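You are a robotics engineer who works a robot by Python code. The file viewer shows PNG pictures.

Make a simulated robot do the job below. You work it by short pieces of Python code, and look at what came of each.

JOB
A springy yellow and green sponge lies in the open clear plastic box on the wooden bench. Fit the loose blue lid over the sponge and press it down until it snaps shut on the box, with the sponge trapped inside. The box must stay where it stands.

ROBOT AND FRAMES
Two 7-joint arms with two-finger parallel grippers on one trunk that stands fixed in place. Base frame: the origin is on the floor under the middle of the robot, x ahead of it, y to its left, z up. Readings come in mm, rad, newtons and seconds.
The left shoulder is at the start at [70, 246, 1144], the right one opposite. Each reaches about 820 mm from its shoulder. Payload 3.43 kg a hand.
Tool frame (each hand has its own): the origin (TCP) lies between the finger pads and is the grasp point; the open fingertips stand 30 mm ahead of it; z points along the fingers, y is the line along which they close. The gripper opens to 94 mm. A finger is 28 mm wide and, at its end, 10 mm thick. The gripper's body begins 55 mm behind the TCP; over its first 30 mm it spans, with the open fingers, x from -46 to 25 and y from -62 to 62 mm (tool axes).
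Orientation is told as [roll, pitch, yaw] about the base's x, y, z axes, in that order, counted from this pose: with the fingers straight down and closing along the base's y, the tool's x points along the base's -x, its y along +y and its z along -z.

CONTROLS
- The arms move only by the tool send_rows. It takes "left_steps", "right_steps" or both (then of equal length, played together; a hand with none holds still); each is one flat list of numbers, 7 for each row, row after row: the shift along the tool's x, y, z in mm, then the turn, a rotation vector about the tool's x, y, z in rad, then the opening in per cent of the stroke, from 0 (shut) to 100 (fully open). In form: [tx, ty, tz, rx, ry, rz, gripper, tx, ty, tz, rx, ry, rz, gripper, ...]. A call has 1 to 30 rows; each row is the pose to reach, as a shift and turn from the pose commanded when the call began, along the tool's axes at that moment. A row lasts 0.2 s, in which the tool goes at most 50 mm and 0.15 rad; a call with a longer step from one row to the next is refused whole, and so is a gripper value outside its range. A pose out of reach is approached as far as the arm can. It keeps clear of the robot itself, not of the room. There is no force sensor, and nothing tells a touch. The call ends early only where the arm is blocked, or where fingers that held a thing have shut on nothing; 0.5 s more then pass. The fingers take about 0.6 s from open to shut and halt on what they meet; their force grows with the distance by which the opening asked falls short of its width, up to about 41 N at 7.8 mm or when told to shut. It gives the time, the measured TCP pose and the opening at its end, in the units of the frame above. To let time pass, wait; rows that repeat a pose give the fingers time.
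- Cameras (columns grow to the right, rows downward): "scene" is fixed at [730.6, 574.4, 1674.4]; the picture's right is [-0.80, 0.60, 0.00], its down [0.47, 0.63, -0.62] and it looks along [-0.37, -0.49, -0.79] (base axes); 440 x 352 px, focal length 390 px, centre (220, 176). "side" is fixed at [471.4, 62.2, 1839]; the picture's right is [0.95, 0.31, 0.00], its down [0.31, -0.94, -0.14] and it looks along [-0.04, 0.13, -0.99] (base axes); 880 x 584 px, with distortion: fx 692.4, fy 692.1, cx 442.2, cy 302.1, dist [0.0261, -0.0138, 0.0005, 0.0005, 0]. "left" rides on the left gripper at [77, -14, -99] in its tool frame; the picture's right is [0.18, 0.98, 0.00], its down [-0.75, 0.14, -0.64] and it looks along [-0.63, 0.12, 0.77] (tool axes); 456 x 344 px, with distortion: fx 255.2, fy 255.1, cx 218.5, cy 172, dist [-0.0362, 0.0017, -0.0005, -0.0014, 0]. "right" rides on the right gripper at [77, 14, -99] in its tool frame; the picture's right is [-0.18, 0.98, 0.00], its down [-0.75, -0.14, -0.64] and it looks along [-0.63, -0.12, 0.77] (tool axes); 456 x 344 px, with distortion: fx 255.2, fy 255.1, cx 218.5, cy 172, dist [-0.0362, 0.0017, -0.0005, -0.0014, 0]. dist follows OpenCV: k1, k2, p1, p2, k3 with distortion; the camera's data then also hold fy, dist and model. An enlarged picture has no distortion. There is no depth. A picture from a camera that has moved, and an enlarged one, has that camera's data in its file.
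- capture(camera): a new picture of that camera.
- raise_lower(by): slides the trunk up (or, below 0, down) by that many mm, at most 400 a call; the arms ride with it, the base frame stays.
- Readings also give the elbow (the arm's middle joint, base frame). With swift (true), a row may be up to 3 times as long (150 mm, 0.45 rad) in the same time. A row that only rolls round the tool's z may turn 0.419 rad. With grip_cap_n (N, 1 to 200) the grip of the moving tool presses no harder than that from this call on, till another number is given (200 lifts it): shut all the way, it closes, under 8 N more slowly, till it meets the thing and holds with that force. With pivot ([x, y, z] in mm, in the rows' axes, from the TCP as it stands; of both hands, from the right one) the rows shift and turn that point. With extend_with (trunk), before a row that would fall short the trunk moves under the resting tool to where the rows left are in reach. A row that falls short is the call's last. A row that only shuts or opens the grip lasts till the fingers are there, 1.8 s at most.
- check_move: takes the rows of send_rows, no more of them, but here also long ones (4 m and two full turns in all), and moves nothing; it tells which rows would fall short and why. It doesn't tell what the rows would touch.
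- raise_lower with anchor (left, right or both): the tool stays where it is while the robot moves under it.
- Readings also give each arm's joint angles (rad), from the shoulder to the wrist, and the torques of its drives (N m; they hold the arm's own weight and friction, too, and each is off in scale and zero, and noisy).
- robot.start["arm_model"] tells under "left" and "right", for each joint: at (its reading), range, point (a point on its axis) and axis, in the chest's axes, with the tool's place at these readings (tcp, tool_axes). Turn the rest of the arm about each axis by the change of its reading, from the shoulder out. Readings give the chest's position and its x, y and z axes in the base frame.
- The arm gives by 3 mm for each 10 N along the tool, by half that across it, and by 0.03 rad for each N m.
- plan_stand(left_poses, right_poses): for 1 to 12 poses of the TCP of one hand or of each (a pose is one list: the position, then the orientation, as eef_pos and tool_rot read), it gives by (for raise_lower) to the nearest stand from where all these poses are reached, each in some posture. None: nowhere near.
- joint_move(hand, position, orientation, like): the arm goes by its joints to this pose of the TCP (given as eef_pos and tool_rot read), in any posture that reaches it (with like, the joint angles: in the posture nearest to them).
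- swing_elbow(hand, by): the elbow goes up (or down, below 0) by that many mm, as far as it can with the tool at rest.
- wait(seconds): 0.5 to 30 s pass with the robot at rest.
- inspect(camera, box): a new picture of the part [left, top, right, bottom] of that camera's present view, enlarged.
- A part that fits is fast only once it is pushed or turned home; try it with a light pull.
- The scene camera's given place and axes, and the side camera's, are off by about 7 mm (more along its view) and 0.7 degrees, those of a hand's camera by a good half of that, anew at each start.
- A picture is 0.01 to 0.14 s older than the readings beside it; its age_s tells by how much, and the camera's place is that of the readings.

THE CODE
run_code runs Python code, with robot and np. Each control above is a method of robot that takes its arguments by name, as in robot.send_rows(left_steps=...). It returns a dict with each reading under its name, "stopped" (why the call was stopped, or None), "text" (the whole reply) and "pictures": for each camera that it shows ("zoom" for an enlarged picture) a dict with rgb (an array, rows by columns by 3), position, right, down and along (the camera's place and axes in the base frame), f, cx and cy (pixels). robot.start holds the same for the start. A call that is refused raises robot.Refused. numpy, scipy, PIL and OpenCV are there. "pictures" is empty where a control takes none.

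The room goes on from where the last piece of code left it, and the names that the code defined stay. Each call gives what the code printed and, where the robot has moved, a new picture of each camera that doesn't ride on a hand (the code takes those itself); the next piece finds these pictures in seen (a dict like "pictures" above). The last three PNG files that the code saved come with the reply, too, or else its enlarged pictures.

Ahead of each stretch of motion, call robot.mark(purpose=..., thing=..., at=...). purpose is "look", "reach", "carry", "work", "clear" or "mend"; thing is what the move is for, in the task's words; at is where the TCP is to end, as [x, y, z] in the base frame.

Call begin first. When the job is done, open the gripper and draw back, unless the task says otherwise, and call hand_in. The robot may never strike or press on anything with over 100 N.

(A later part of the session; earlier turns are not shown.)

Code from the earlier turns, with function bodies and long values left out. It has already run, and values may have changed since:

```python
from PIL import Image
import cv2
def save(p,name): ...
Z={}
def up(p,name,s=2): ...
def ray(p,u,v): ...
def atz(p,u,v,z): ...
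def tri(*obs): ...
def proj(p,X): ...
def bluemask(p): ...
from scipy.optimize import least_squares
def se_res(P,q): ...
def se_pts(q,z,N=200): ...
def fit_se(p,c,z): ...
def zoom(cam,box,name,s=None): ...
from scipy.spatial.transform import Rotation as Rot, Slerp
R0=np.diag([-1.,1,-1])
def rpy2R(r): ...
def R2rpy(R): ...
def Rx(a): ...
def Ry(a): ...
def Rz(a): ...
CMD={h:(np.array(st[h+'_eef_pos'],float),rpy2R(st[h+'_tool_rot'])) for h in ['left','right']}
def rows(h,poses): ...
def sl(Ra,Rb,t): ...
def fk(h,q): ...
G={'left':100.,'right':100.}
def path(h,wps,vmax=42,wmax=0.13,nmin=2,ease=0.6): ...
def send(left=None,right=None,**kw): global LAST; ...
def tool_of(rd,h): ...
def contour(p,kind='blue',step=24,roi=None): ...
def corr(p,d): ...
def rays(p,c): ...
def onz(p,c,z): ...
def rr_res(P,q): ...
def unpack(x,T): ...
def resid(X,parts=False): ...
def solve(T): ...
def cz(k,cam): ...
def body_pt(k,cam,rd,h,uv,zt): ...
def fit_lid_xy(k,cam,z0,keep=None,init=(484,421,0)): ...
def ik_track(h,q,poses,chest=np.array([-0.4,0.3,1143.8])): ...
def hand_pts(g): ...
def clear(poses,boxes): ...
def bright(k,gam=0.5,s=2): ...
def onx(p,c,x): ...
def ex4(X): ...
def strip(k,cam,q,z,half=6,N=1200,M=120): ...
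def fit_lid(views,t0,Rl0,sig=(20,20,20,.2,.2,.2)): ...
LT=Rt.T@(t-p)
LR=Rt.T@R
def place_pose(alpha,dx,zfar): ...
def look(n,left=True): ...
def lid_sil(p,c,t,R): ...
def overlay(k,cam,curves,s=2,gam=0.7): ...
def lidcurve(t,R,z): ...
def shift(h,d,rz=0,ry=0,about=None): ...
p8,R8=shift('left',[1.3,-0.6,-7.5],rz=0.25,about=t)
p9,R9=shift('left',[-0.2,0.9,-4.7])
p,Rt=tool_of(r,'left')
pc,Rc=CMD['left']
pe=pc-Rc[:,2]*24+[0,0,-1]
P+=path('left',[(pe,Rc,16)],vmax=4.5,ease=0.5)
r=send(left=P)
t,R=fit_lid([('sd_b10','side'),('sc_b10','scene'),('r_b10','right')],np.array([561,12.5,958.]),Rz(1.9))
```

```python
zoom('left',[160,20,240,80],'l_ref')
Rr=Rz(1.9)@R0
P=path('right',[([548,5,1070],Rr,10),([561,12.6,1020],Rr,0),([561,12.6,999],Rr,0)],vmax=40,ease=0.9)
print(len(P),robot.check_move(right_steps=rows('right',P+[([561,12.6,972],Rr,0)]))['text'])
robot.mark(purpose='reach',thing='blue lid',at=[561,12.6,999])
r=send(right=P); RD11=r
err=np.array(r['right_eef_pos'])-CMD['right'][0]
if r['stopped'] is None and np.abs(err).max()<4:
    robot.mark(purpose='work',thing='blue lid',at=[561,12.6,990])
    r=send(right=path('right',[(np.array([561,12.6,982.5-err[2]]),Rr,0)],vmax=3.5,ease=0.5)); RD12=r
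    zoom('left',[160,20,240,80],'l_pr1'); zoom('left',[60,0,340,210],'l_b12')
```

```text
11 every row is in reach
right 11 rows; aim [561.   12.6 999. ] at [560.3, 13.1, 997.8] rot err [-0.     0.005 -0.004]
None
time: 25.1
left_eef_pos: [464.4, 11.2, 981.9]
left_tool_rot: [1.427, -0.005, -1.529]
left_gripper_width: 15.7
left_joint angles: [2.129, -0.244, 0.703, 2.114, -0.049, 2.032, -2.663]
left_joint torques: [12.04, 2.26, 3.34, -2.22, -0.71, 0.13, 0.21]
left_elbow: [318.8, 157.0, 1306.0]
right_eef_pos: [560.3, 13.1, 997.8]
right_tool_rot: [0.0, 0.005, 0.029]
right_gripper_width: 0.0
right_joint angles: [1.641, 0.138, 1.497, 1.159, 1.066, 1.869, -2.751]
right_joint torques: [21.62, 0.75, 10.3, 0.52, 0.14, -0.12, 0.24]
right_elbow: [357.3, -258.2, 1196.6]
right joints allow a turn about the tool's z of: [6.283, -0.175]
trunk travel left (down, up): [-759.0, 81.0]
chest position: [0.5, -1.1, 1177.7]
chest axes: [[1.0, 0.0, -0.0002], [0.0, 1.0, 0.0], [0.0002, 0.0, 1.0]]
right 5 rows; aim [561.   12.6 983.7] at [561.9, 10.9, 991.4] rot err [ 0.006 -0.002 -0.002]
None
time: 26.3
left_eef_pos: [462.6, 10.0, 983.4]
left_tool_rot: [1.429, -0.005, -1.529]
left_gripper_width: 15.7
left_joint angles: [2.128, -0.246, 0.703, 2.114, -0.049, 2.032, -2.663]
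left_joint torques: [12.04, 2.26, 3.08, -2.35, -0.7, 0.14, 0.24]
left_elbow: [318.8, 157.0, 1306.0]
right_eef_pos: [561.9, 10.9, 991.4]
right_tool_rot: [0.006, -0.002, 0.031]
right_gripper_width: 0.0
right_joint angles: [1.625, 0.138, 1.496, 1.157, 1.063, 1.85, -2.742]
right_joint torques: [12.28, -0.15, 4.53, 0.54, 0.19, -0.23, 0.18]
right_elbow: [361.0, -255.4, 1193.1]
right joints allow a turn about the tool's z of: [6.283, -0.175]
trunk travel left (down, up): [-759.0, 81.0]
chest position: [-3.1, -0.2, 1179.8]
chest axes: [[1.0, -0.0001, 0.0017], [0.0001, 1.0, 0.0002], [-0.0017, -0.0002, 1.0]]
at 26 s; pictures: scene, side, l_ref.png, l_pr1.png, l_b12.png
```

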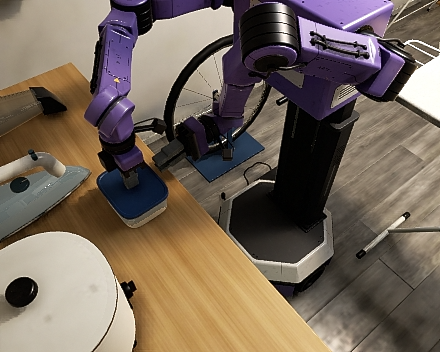

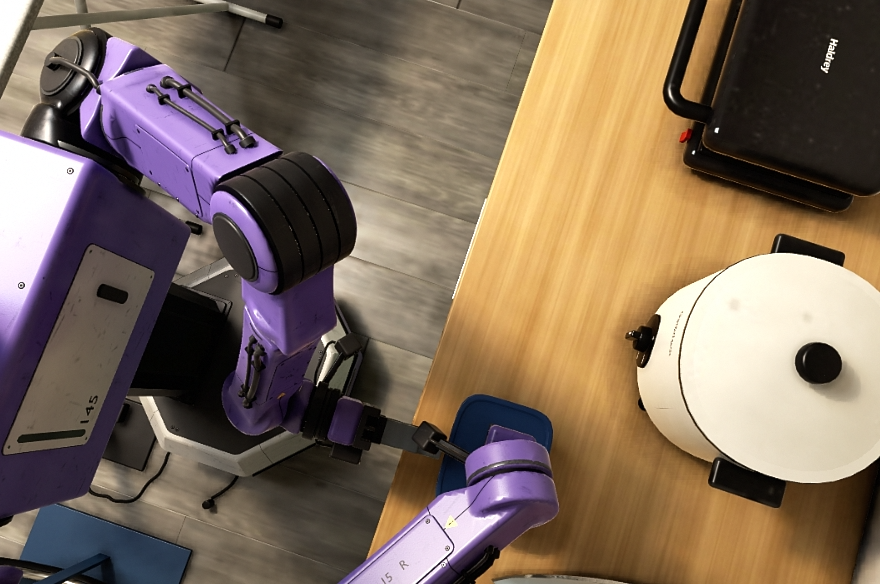

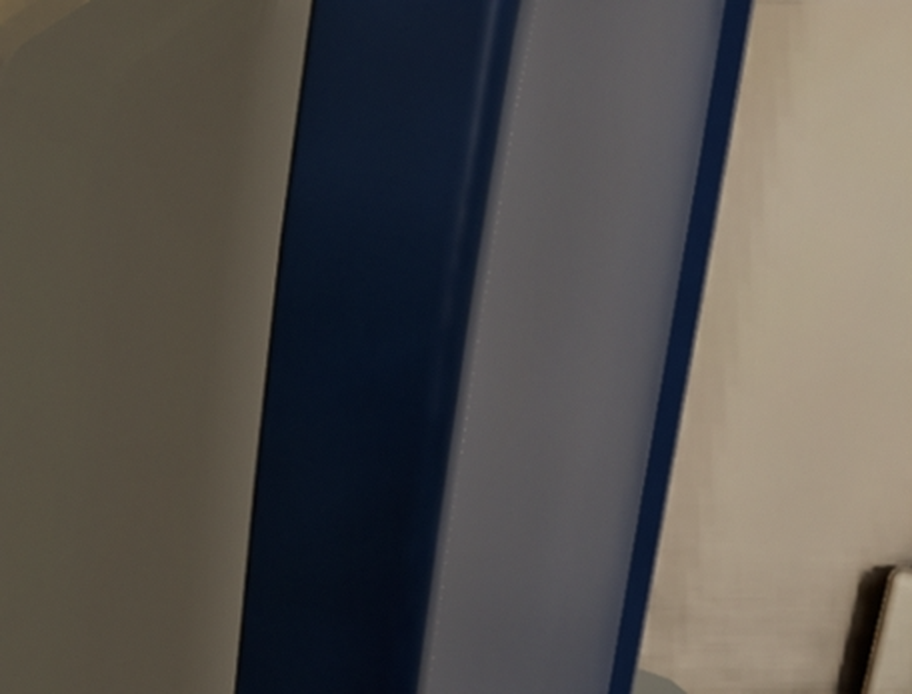

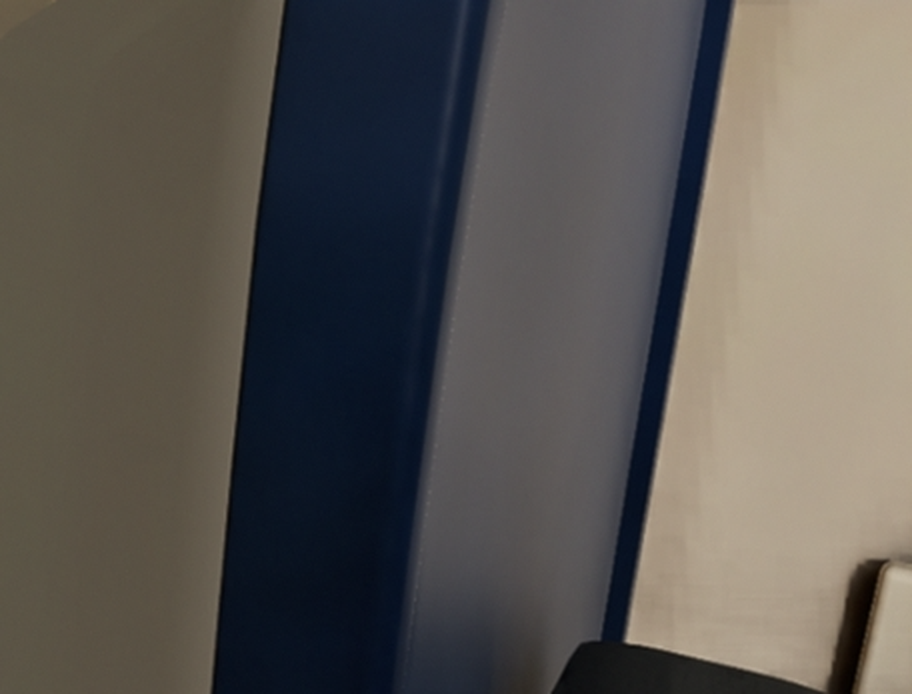

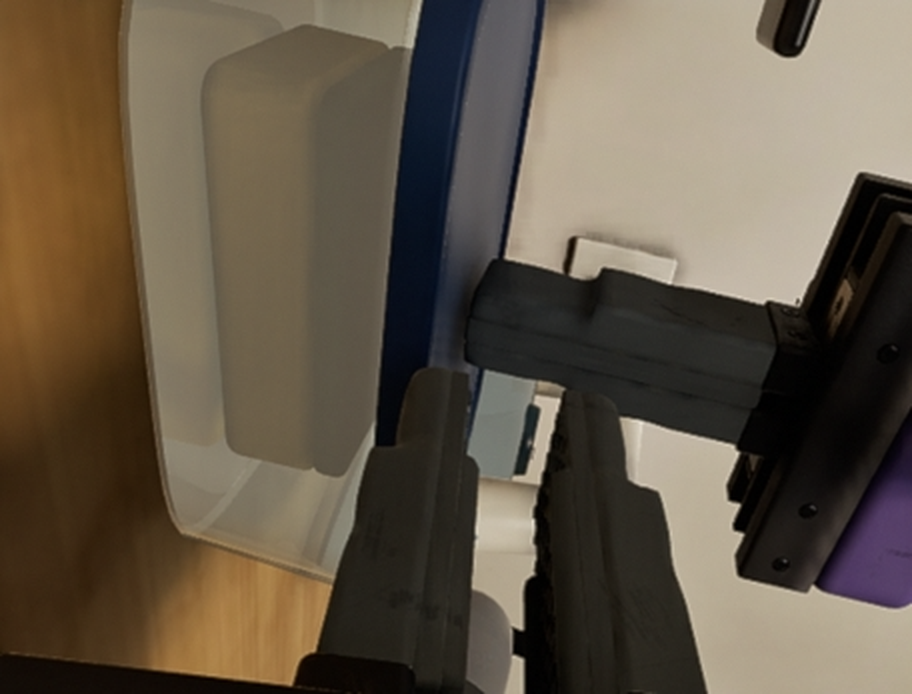

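```python
def lid_dz(k,ref='sc_b10'):
    out=[]
    for kk in (ref,k):
        c=contour(Z[kk],step=4); c=c[(c[:,1]>135)&((c[:,0]>175)|(c[:,1]<160))]
        p=cz(kk,'scene')
        s=least_squares(lambda x:lid_sil(p,c,np.array([561.05,12.6,957+x[0]]),Rz(1.7)),[0.],loss='cauchy',f_scale=0.5); out.append(957+s.x[0])
    return out
zoom('scene',[88,146,180,232],'sc_b12'); print(lid_dz('sc_b12'))
def force(h,r1,r0):
    t,Rt,pts,ax=fk(h,r1[h+'_joint angles']); J=np.cross(ax,(t+Rt[:,2]*30-pts)/1000)
    d=np.array(r1[h+'_joint torques'])-np.array(r0[h+'_joint torques']); return np.linalg.lstsq(J,d,rcond=None)[0]
print(force('right',RD12,RD11))
```

```text
[np.float64(956.7970363268373), np.float64(956.2190354530793)]
[  1.446   1.782 -19.474]
at 26 s; pictures: sc_b12.png
```

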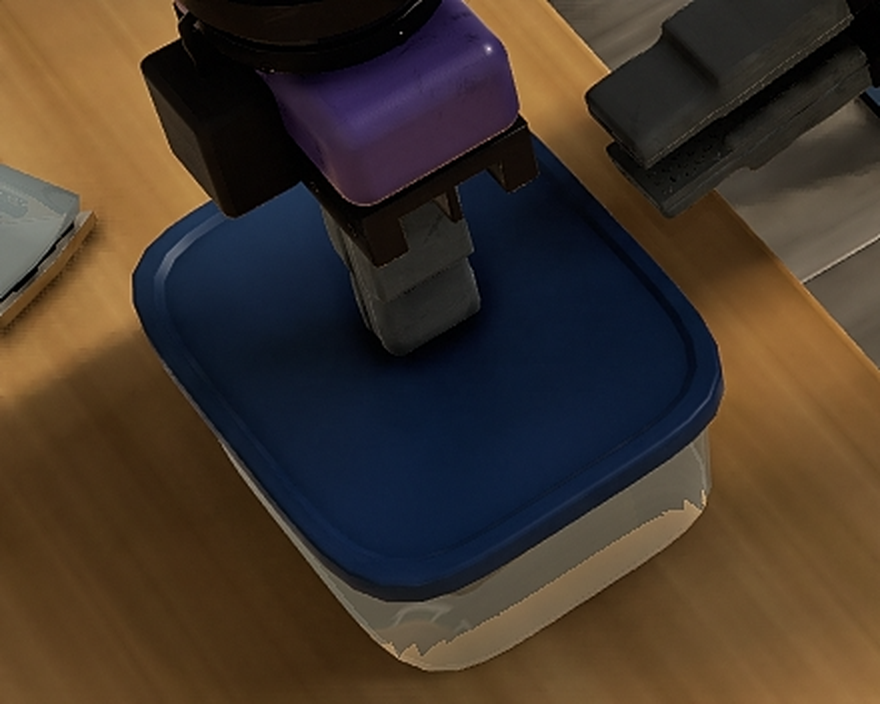

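```python
robot.mark(purpose='work',thing='blue lid',at=[561,12.6,989])
r=send(right=path('right',[(CMD['right'][0]+[0,0,-11],Rr,0)],vmax=3.2,ease=0.5)); RD13=r
zoom('scene',[88,146,180,232],'sc_b13'); print(lid_dz('sc_b13'),force('right',r,RD11))
zoom('left',[60,0,340,210],'l_b13')
```

```text
right 4 rows; aim [561.   12.6 972.7] at [559.8, 11.9, 991.0] rot err [ 0.006 -0.006 -0.003]
None
time: 27.4
left_eef_pos: [461.8, 11.0, 984.2]
left_tool_rot: [1.433, -0.004, -1.531]
left_gripper_width: 15.7
left_joint angles: [2.128, -0.246, 0.703, 2.114, -0.049, 2.032, -2.662]
left_joint torques: [12.09, 2.91, 3.3, -2.29, -0.65, 0.09, 0.14]
left_elbow: [315.3, 156.2, 1302.7]
right_eef_pos: [559.8, 11.9, 991.0]
right_tool_rot: [0.006, -0.006, 0.03]
right_gripper_width: 0.0
right_joint angles: [1.62, 0.133, 1.494, 1.147, 1.063, 1.841, -2.744]
right_joint torques: [1.27, -1.0, -1.02, 2.08, 0.4, -0.13, 0.19]
right_elbow: [360.0, -253.0, 1191.0]
right joints allow a turn about the tool's z of: [6.283, -0.175]
trunk travel left (down, up): [-759.0, 81.0]
chest position: [-4.8, -0.1, 1179.1]
chest axes: [[1.0, -0.0001, 0.0041], [0.0001, 1.0, 0.0008], [-0.0041, -0.0008, 1.0]]
[np.float64(956.7970363268373), np.float64(954.9224135947443)] [ -0.145   3.121 -40.003]
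at 27 s; pictures: scene, side, sc_b13.png, l_b13.png
```

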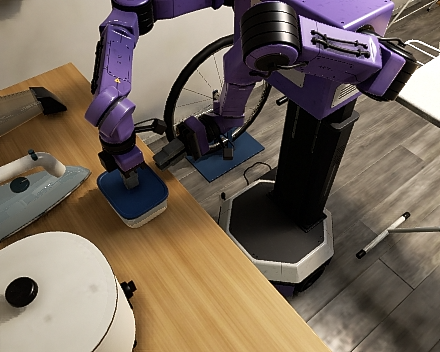

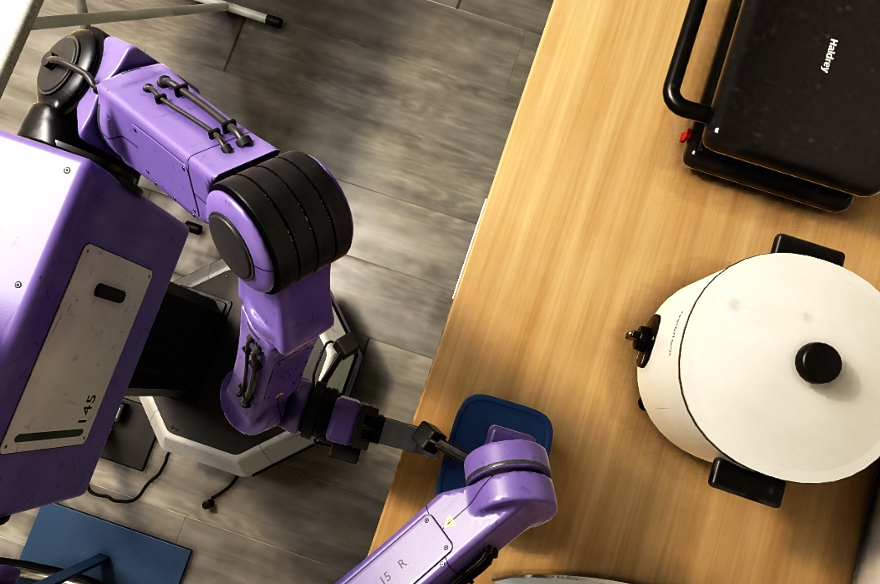

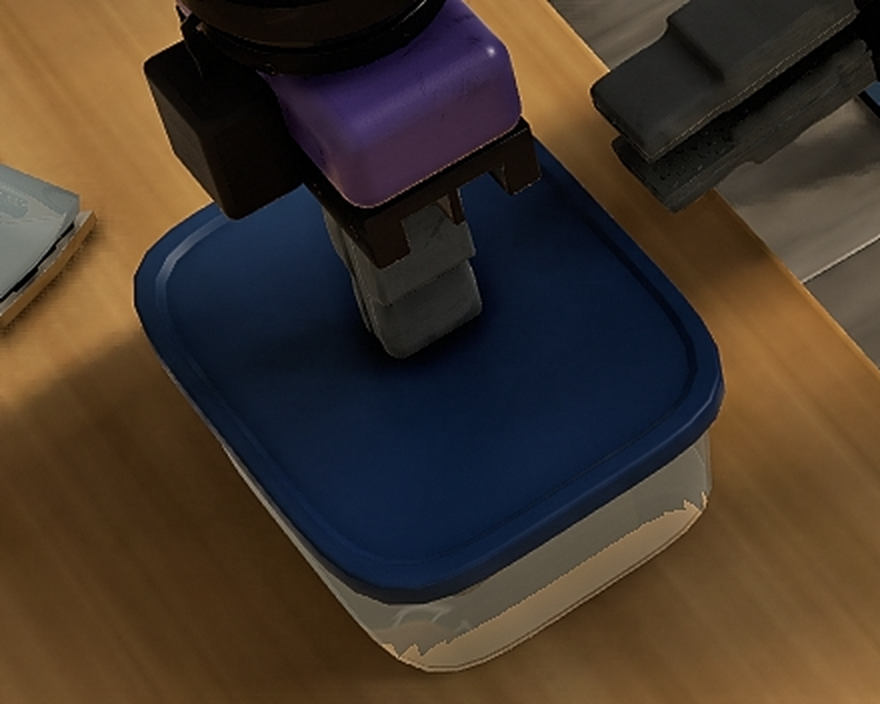

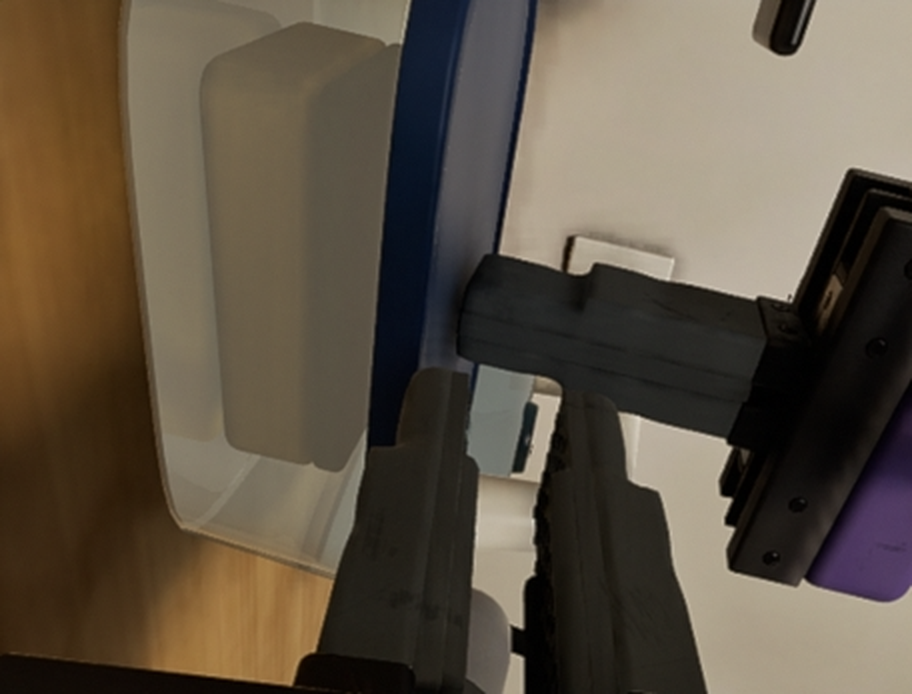

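```python
zoom('side',[420,388,572,544],'sd_b13')
def lid_rel(n):
    out=[]
    for m in ('10',n):
        c=contour(Z['sc_b'+m],step=4); c=c[(c[:,1]>135)&((c[:,0]>175)|(c[:,1]<160))]; p=cz('sc_b'+m,'scene')
        c2=contour(Z['sd_b'+m],step=8); P=onz(cz('sd_b'+m,'side'),c2,960); c2=c2[(P[:,1]>55)&(np.abs(se_res(P,[561,12.6,.03,62,77.2,4.9]))<2.5)]; p2=cz('sd_b'+m,'side')
        s=least_squares(lambda x:np.r_[lid_sil(p,c,x[:3],Rz(x[3])),lid_sil(p2,c2,x[:3],Rz(x[3]))],[561,12.6,957,1.7],loss='soft_l1',f_scale=0.5); out.append(s.x)
    return out[1],out[1]-out[0]
print(lid_rel('13'))
def crop(k,b,s): return np.asarray(Image.fromarray(np.asarray(Z[k]['rgb']).astype(np.uint8)).crop(b).resize(((b[2]-b[0])*s,(b[3]-b[1])*s),Image.BICUBIC))
a=np.hstack([crop(k,(185,270,245,345),7) for k in ['sc_b10','sc_b12','sc_b13']]).copy(); a[::35,::4]=[255,0,0]
Image.fromarray(a).save('cmp.png')
def subshift(k0,k1,b):
    g=[cv2.cvtColor(crop(k,b,4),cv2.COLOR_RGB2GRAY).astype(np.float32) for k in (k0,k1)]
    M=np.eye(2,3,dtype=np.float32); _,M=cv2.findTransformECC(g[0],g[1],M,cv2.MOTION_TRANSLATION); return M[:,2]/4
for k in ['sc_b12','sc_b13']: print(k,'box foot',subshift('sc_b10',k,(190,318,260,342)),'lid corner',subshift('sc_b10',k,(170,272,225,303)))
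```

```text
(array([560.811,  13.062, 955.493,   1.583]), array([-0.035,  0.182, -1.82 ,  0.009]))
sc_b12 box foot [0.041 0.074] lid corner [0.132 0.258]
sc_b13 box foot [0.222 0.32 ] lid corner [0.661 1.496]
at 27 s; pictures: sd_b13.png, cmp.png
```

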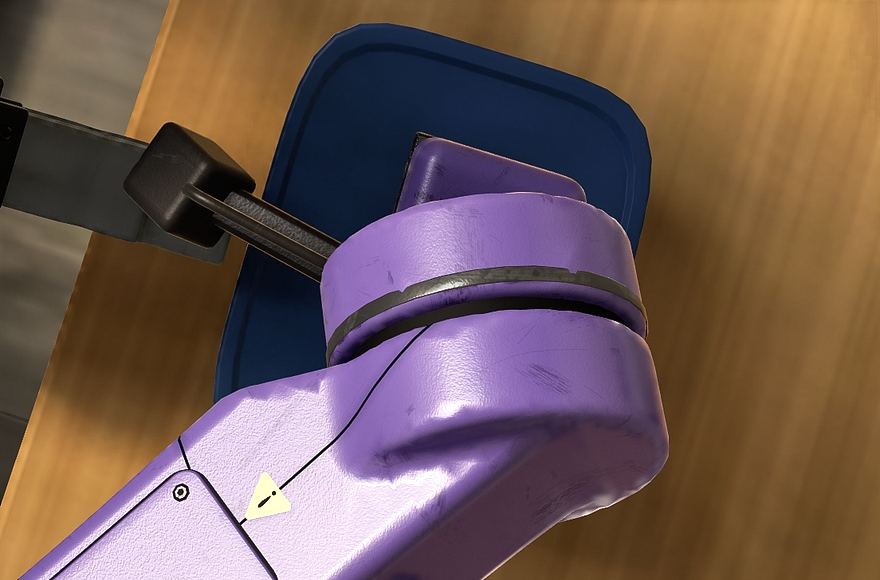

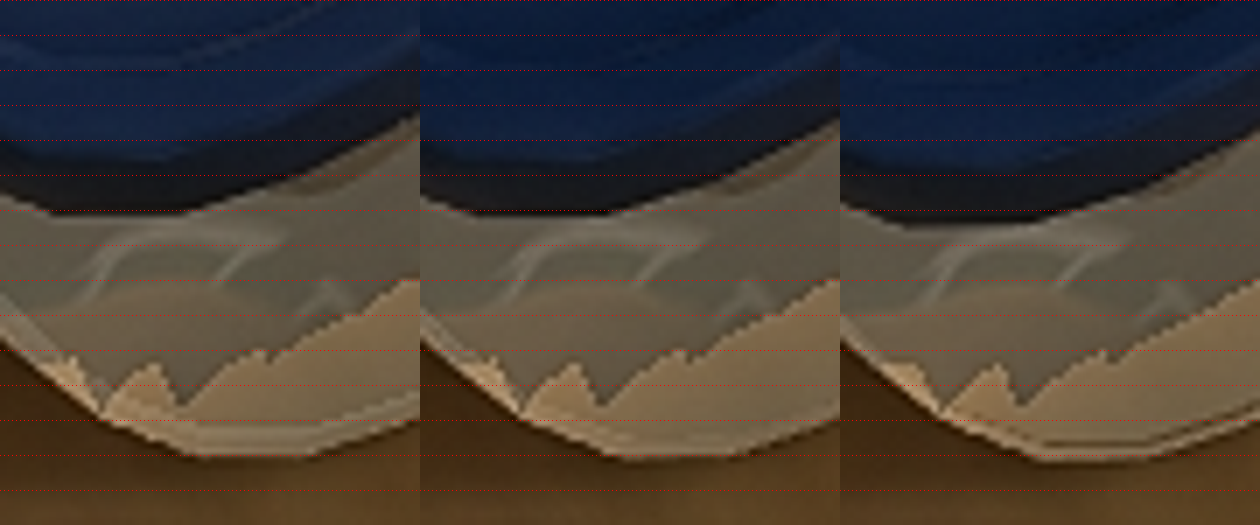

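```python
r=send(right=path('right',[(CMD['right'][0]+[0,0,-6],Rr,0)],vmax=3.0,ease=0.3)); RD14=r
zoom('side',[420,388,572,544],'sd_b14'); zoom('scene',[88,146,180,232],'sc_b14'); print(lid_rel('14'),force('right',r,RD11))
zoom('left',[60,0,340,210],'l_b14')
for k in ['sc_b14']: print(k,'box foot',subshift('sc_b10',k,(190,318,260,342)),'lid corner',subshift('sc_b10',k,(170,272,225,303)))
```

```text
right 2 rows; aim [561.   12.6 966.7] at [559.7, 11.9, 990.9] rot err [ 0.007 -0.011 -0.004]
None
time: 28.0
left_eef_pos: [459.3, 10.5, 983.9]
left_tool_rot: [1.435, -0.003, -1.532]
left_gripper_width: 15.7
left_joint angles: [2.126, -0.246, 0.703, 2.114, -0.049, 2.032, -2.662]
left_joint torques: [12.01, 2.08, 3.04, -2.47, -0.73, 0.17, 0.21]
left_elbow: [316.2, 157.3, 1305.8]
right_eef_pos: [559.7, 11.9, 990.9]
right_tool_rot: [0.007, -0.011, 0.029]
right_gripper_width: 0.0
right_joint angles: [1.618, 0.134, 1.494, 1.147, 1.061, 1.836, -2.742]
right_joint torques: [-7.72, -1.12, -5.19, 4.42, 0.7, 0.22, 0.28]
right_elbow: [361.8, -255.7, 1190.7]
right joints allow a turn about the tool's z of: [6.283, -0.349]
trunk travel left (down, up): [-759.0, 81.0]
chest position: [-5.5, -1.8, 1179.2]
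chest axes: [[1.0, 0.0, 0.005], [0.0, 1.0, 0.0005], [-0.005, -0.0005, 1.0]]
(array([560.712,  13.154, 955.455,   1.557]), array([-0.134,  0.273, -1.858, -0.017])) [ -4.329   2.448 -55.033]
sc_b14 box foot [0.292 0.399] lid corner [0.984 1.579]
at 28 s; pictures: scene, side, sd_b14.png, sc_b14.png, l_b14.png
```

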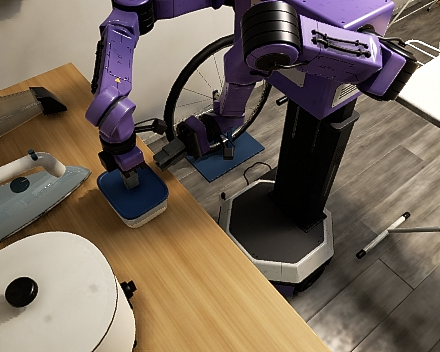

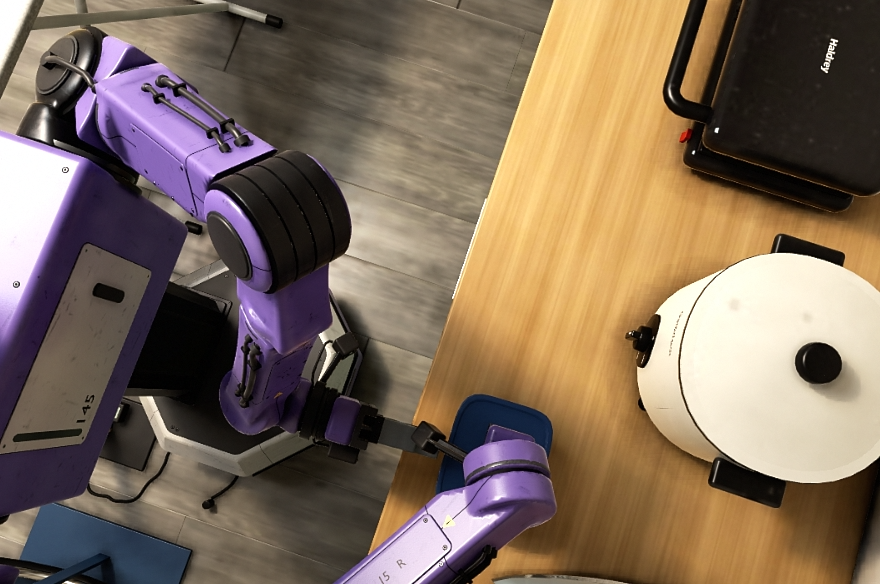

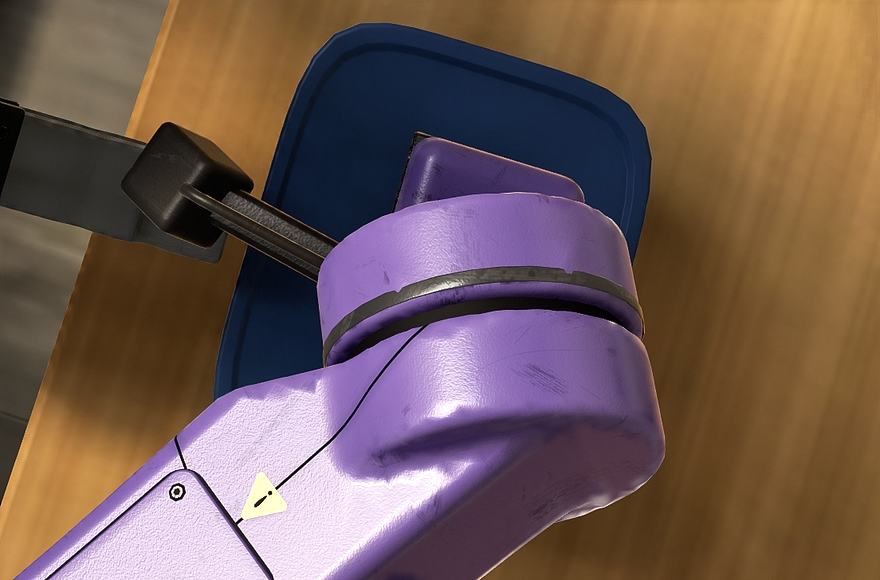

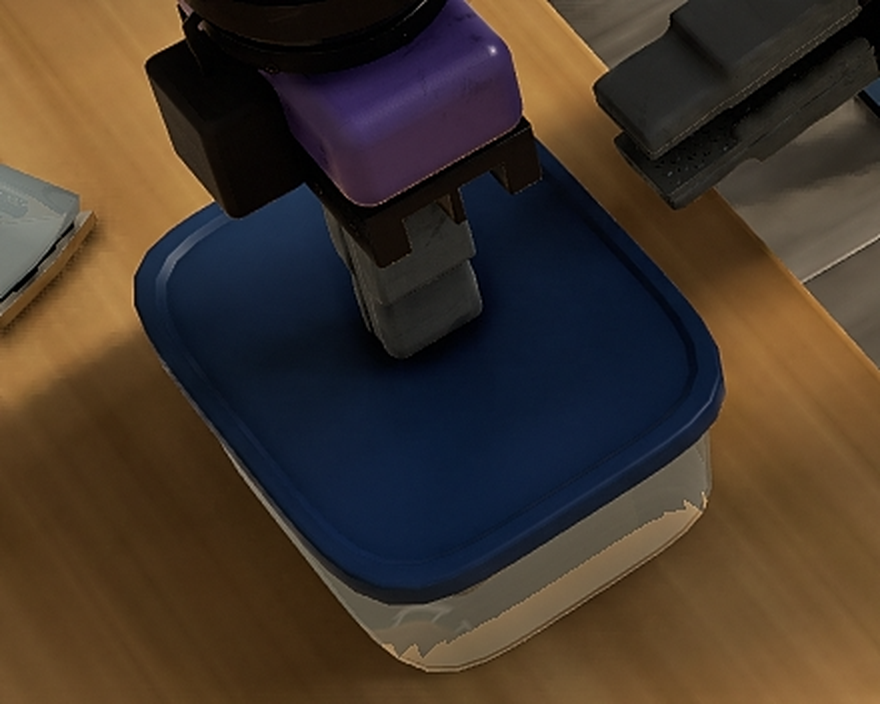

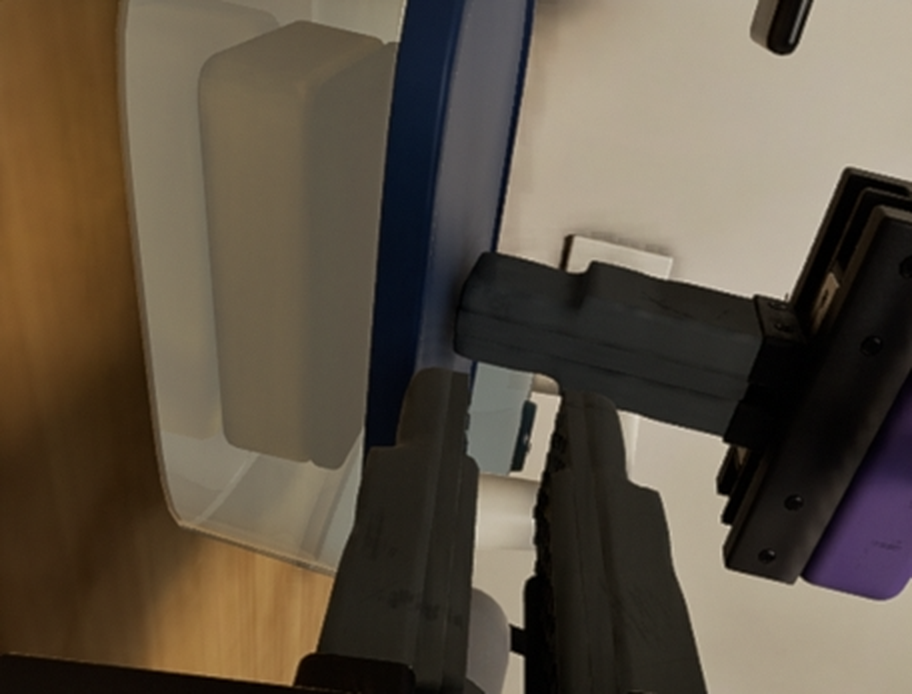

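```python
robot.mark(purpose='clear',thing='blue lid',at=[530,-110,1120])
P=path('right',[([561,12.6,1005],Rr,0),([556,-8,1050],Rr,30),([530,-110,1120],R0,100)],vmax=28,ease=0.95)
print(robot.check_move(right_steps=rows('right',P))['text'])
r=send(right=P); RD15=r
zoom('side',[420,388,572,544],'sd_b15'); zoom('scene',[88,146,180,232],'sc_b15'); print(lid_rel('15'))
zoom('left',[60,0,340,210],'l_b15'); zoom('left',[160,20,240,80],'l_ref2')
for k in ['sc_b15']: print(k,'box foot',subshift('sc_b10',k,(190,318,260,342)),'lid corner',subshift('sc_b10',k,(170,272,225,303)))
```

```text
every row is in reach
right 10 rows; aim [ 530. -110. 1120.] at [529.1, -110.3, 1121.1] rot err [ 0.003 -0.    -0.004]
None
time: 30.4
left_eef_pos: [464.4, 11.7, 982.5]
left_tool_rot: [1.429, -0.004, -1.53]
left_gripper_width: 15.7
left_joint angles: [2.128, -0.246, 0.703, 2.114, -0.049, 2.032, -2.663]
left_joint torques: [11.77, 2.57, 3.28, -2.3, -0.66, 0.17, 0.16]
left_elbow: [315.6, 158.1, 1305.6]
right_eef_pos: [529.1, -110.3, 1121.1]
right_tool_rot: [0.003, 0.0, -0.004]
right_gripper_width: 93.5
right_joint angles: [1.897, 0.538, 1.508, 1.504, 1.136, 2.086, -2.873]
right_joint torques: [20.69, 0.29, 10.82, -1.62, 0.21, -0.05, 0.26]
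right_elbow: [322.0, -366.2, 1262.9]
right joints allow a turn about the tool's z of: [6.283, -0.175]
trunk travel left (down, up): [-759.0, 81.0]
chest position: [-0.3, -0.1, 1179.8]
chest axes: [[1.0, 0.0, -0.0001], [0.0, 1.0, 0.0002], [0.0001, -0.0002, 1.0]]
(array([560.738,  13.118, 956.125,   1.577]), array([-0.108,  0.237, -1.188,  0.003]))
sc_b15 box foot [0.352 0.084] lid corner [0.812 1.267]
at 30 s; pictures: scene, side, sc_b15.png, l_b15.png, l_ref2.png
```

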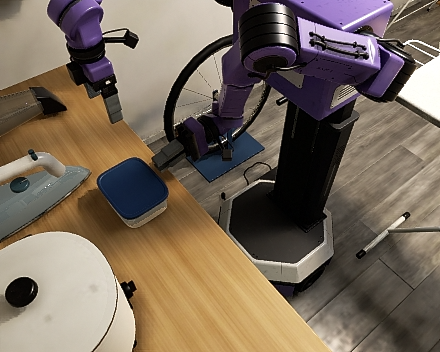

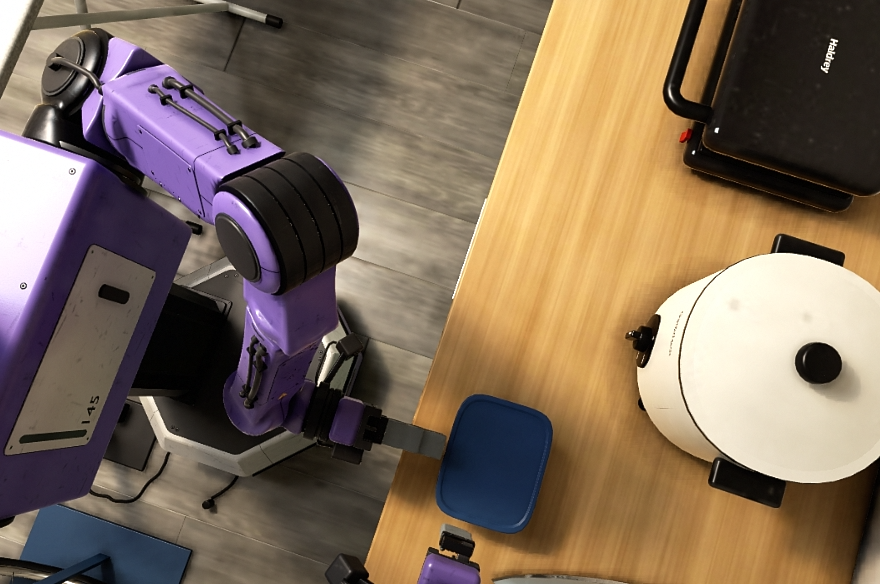

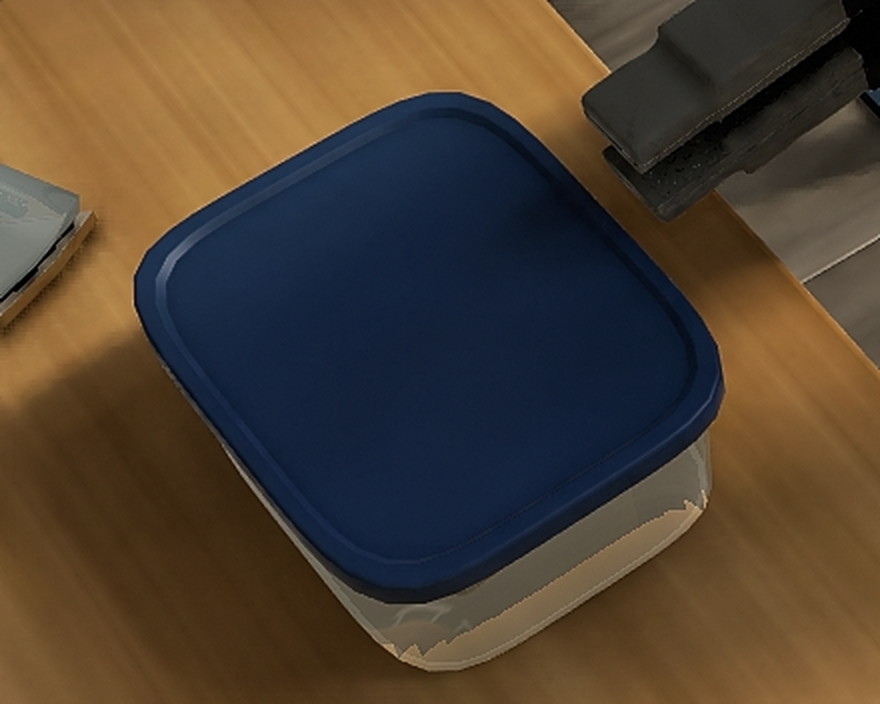

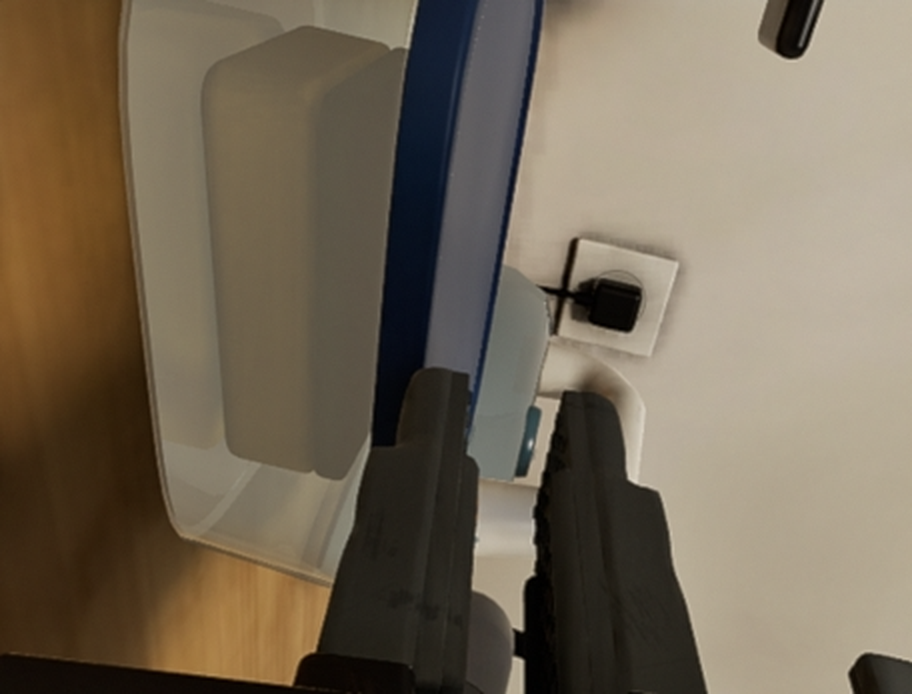

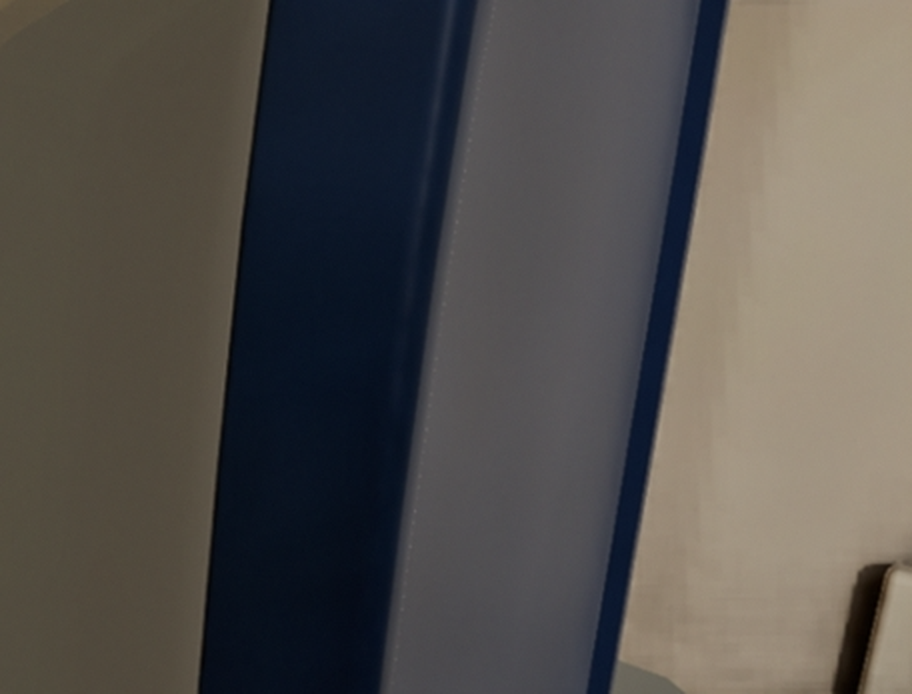

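```python
pc,Rc=CMD['left']
zoom('left',[70,20,230,140],'l_t0')
robot.mark(purpose='reach',thing='blue lid',at=[472.4,11.7,962.5])
P=path('left',[(pc+[0.5,0,-17.5],Rc,16),(pc+[3.5,0,-20.3],Rc,16),(pc+[8.3,0.3,-20.3],Rc,16)],vmax=6,ease=0.8)
print(robot.check_move(left_steps=rows('left',P))['text'])
r=send(left=P); RD16=r
p,Rt=tool_of(r,'left'); tip=p+Rt@[0,-r['left_gripper_width']/2,30]; print('lower pad tip',tip)
zoom('side',[420,388,572,544],'sd_b16'); zoom('scene',[88,146,180,232],'sc_b16'); print(lid_rel('16'))
zoom('left',[150,70,290,175],'l_t1')
```

```text
every row is in reach
left 5 rows; aim [472.873  11.253 960.372] at [472.1, 10.3, 962.5] rot err [-0.002 -0.001  0.004]
None
time: 31.8
left_eef_pos: [472.1, 10.3, 962.5]
left_tool_rot: [1.431, -0.003, -1.529]
left_gripper_width: 15.7
left_joint angles: [2.061, -0.264, 0.661, 2.054, -0.082, 2.028, -2.651]
left_joint torques: [12.28, 2.9, 3.05, -2.5, -0.68, 0.1, 0.17]
left_elbow: [324.1, 149.9, 1286.8]
right_eef_pos: [529.3, -109.9, 1121.0]
right_tool_rot: [0.003, 0.0, -0.004]
right_gripper_width: 93.5
right_joint angles: [1.897, 0.536, 1.506, 1.503, 1.136, 2.086, -2.873]
right_joint torques: [20.06, 0.17, 10.52, -1.77, 0.18, 0.0, 0.21]
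right_elbow: [322.0, -366.2, 1262.9]
left joints allow a turn about the tool's z of: [0.349, -6.283]
trunk travel left (down, up): [-759.0, 81.0]
chest position: [-0.3, 0.1, 1179.4]
chest axes: [[1.0, 0.0, -0.0002], [0.0, 1.0, 0.0], [0.0002, 0.0, 1.0]]
lower pad tip [500.69   11.46  950.546]
(array([560.722,  13.121, 956.163,   1.574]), array([-0.124,  0.24 , -1.15 ,  0.   ]))
at 32 s; pictures: scene, side, sd_b16.png, sc_b16.png, l_t1.png
```

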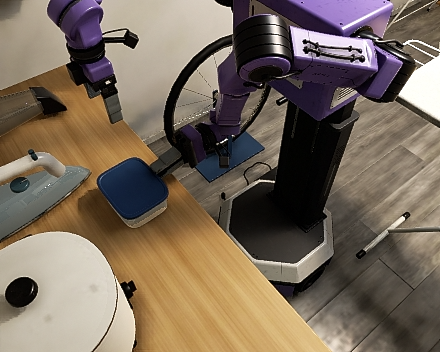

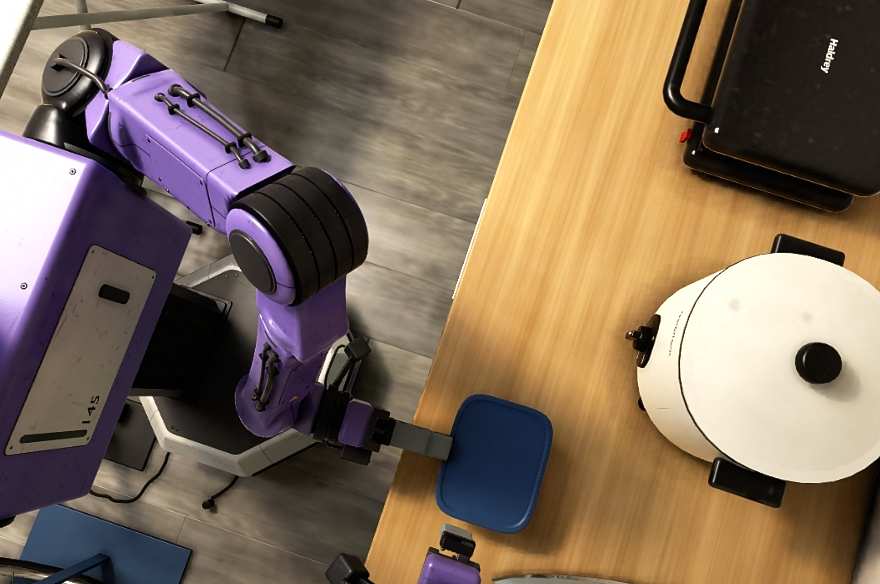

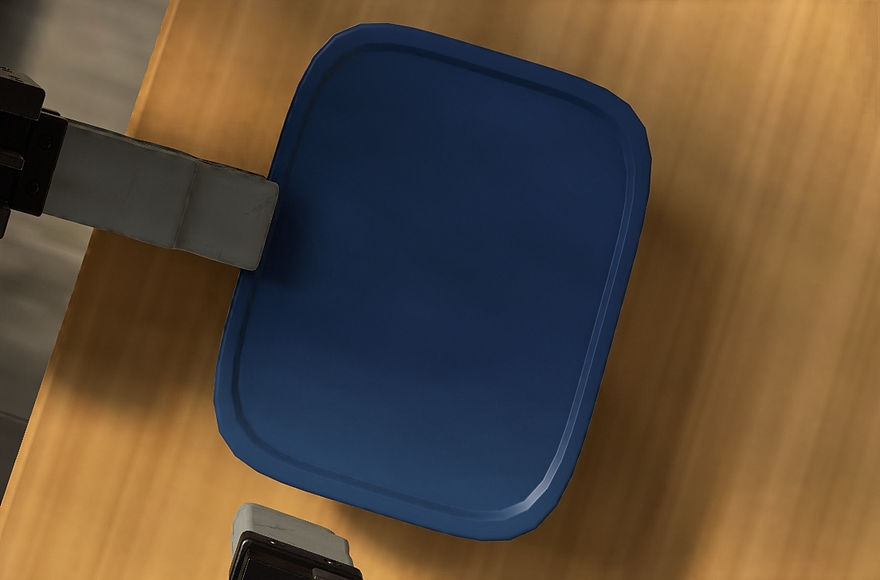

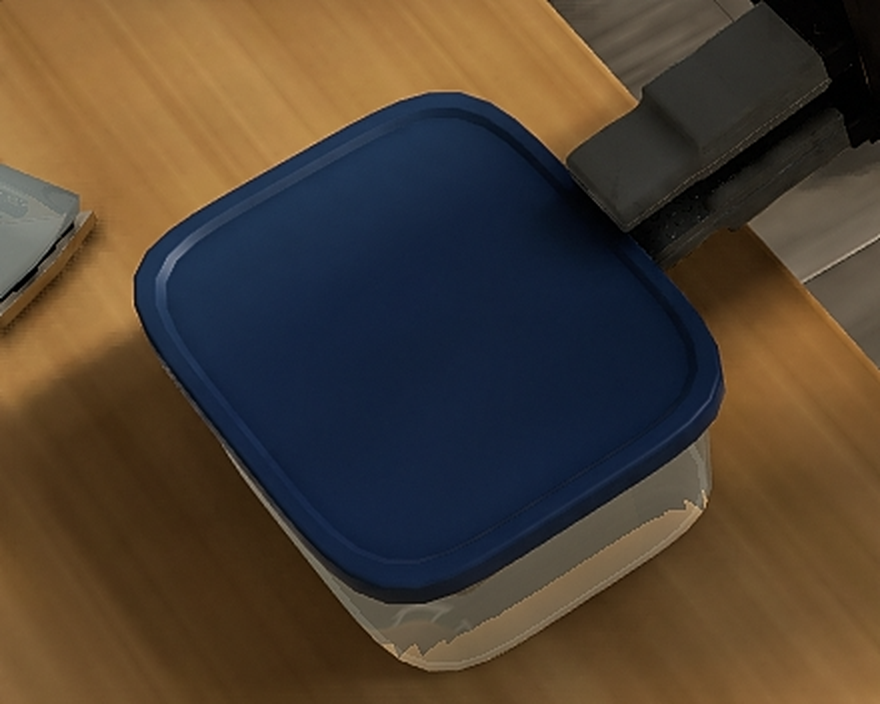

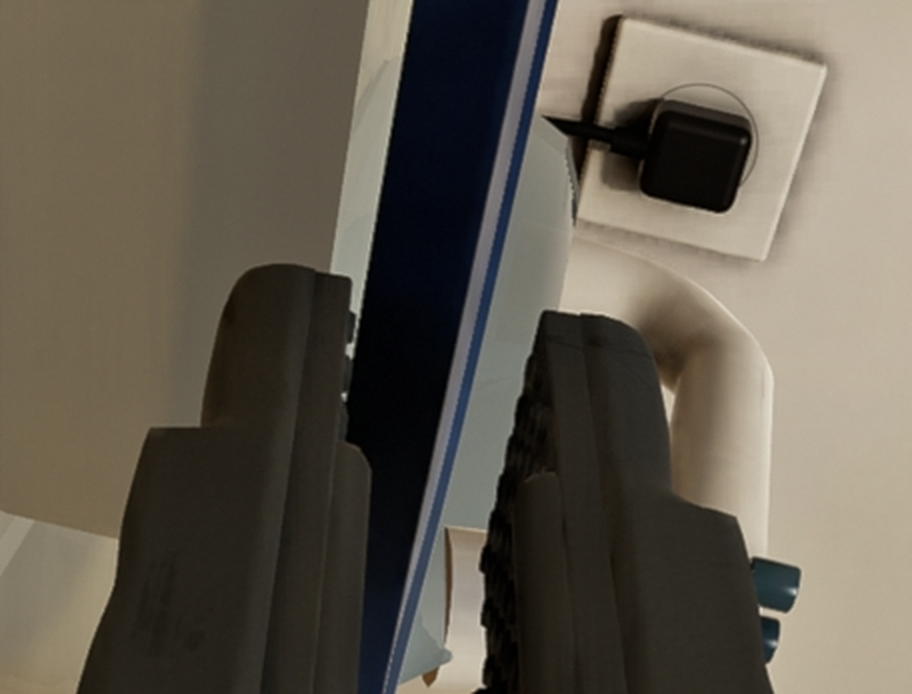

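```python
zoom('left',[80,0,300,200],'l_t2'); zoom('scene',[135,190,180,230],'sc_t2')
pc,Rc=CMD['left']
robot.mark(purpose='work',thing='blue lid',at=[474,11,966.5])
r=send(left=path('left',[(pc+[2.0,0,4.5],Rc,16)],vmax=2.3,ease=0.4)); RD17=r
zoom('side',[420,388,572,544],'sd_b17'); zoom('scene',[88,146,180,232],'sc_b17')
fit_lid([('sd_b16','side'),('sc_b16','scene')],np.array([561,12.5,956.]),Rz(1.9))
fit_lid([('sd_b17','side'),('sc_b17','scene')],np.array([561,12.5,956.]),Rz(1.9))
zoom('left',[80,0,300,200],'l_t3'); zoom('scene',[135,190,180,230],'sc_t3')
for a_,b_,n in [('l_t2','l_t3','cmpl'),('sc_t2','sc_t3','cmps')]:
    a=np.hstack([np.asarray(Z[a_]['rgb']),np.asarray(Z[b_]['rgb'])]); a=(255*(a/255.)**0.7).astype(np.uint8)
    Image.fromarray(cv2.resize(a,None,fx=1.7,fy=1.7,interpolation=cv2.INTER_CUBIC)).save(n+'.png')
```

```text
left 2 rows; aim [474.873  11.253 964.872] at [474.7, 10.3, 966.6] rot err [-0.002 -0.001  0.004]
None
time: 32.5
left_eef_pos: [474.7, 10.3, 966.6]
left_tool_rot: [1.431, -0.003, -1.529]
left_gripper_width: 15.8
left_joint angles: [2.07, -0.255, 0.667, 2.059, -0.077, 2.019, -2.655]
left_joint torques: [13.33, 2.56, 3.94, -2.3, -0.63, 0.09, 0.15]
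left_elbow: [323.3, 156.9, 1290.5]
right_eef_pos: [529.3, -110.0, 1120.9]
right_tool_rot: [0.003, 0.0, -0.004]
right_gripper_width: 93.5
right_joint angles: [1.897, 0.536, 1.506, 1.503, 1.136, 2.086, -2.873]
right_joint torques: [20.23, 0.29, 10.43, -1.81, 0.18, 0.0, 0.24]
right_elbow: [322.0, -366.2, 1262.9]
left joints allow a turn about the tool's z of: [0.349, -6.283]
trunk travel left (down, up): [-759.0, 81.0]
chest position: [-0.2, 0.1, 1179.4]
chest axes: [[1.0, 0.0, -0.0002], [0.0, 1.0, 0.0], [0.0002, 0.0, 1.0]]
lid [560.874  12.966 955.911] rpy deg [-0.015 -0.265  1.71 ] res 0.2673912038807524
lid [562.366  12.92  957.247] rpy deg [0.012 1.336 1.73 ] res 0.25623319875497774
at 32 s; pictures: scene, side, sc_t3.png, cmpl.png, cmps.png
```

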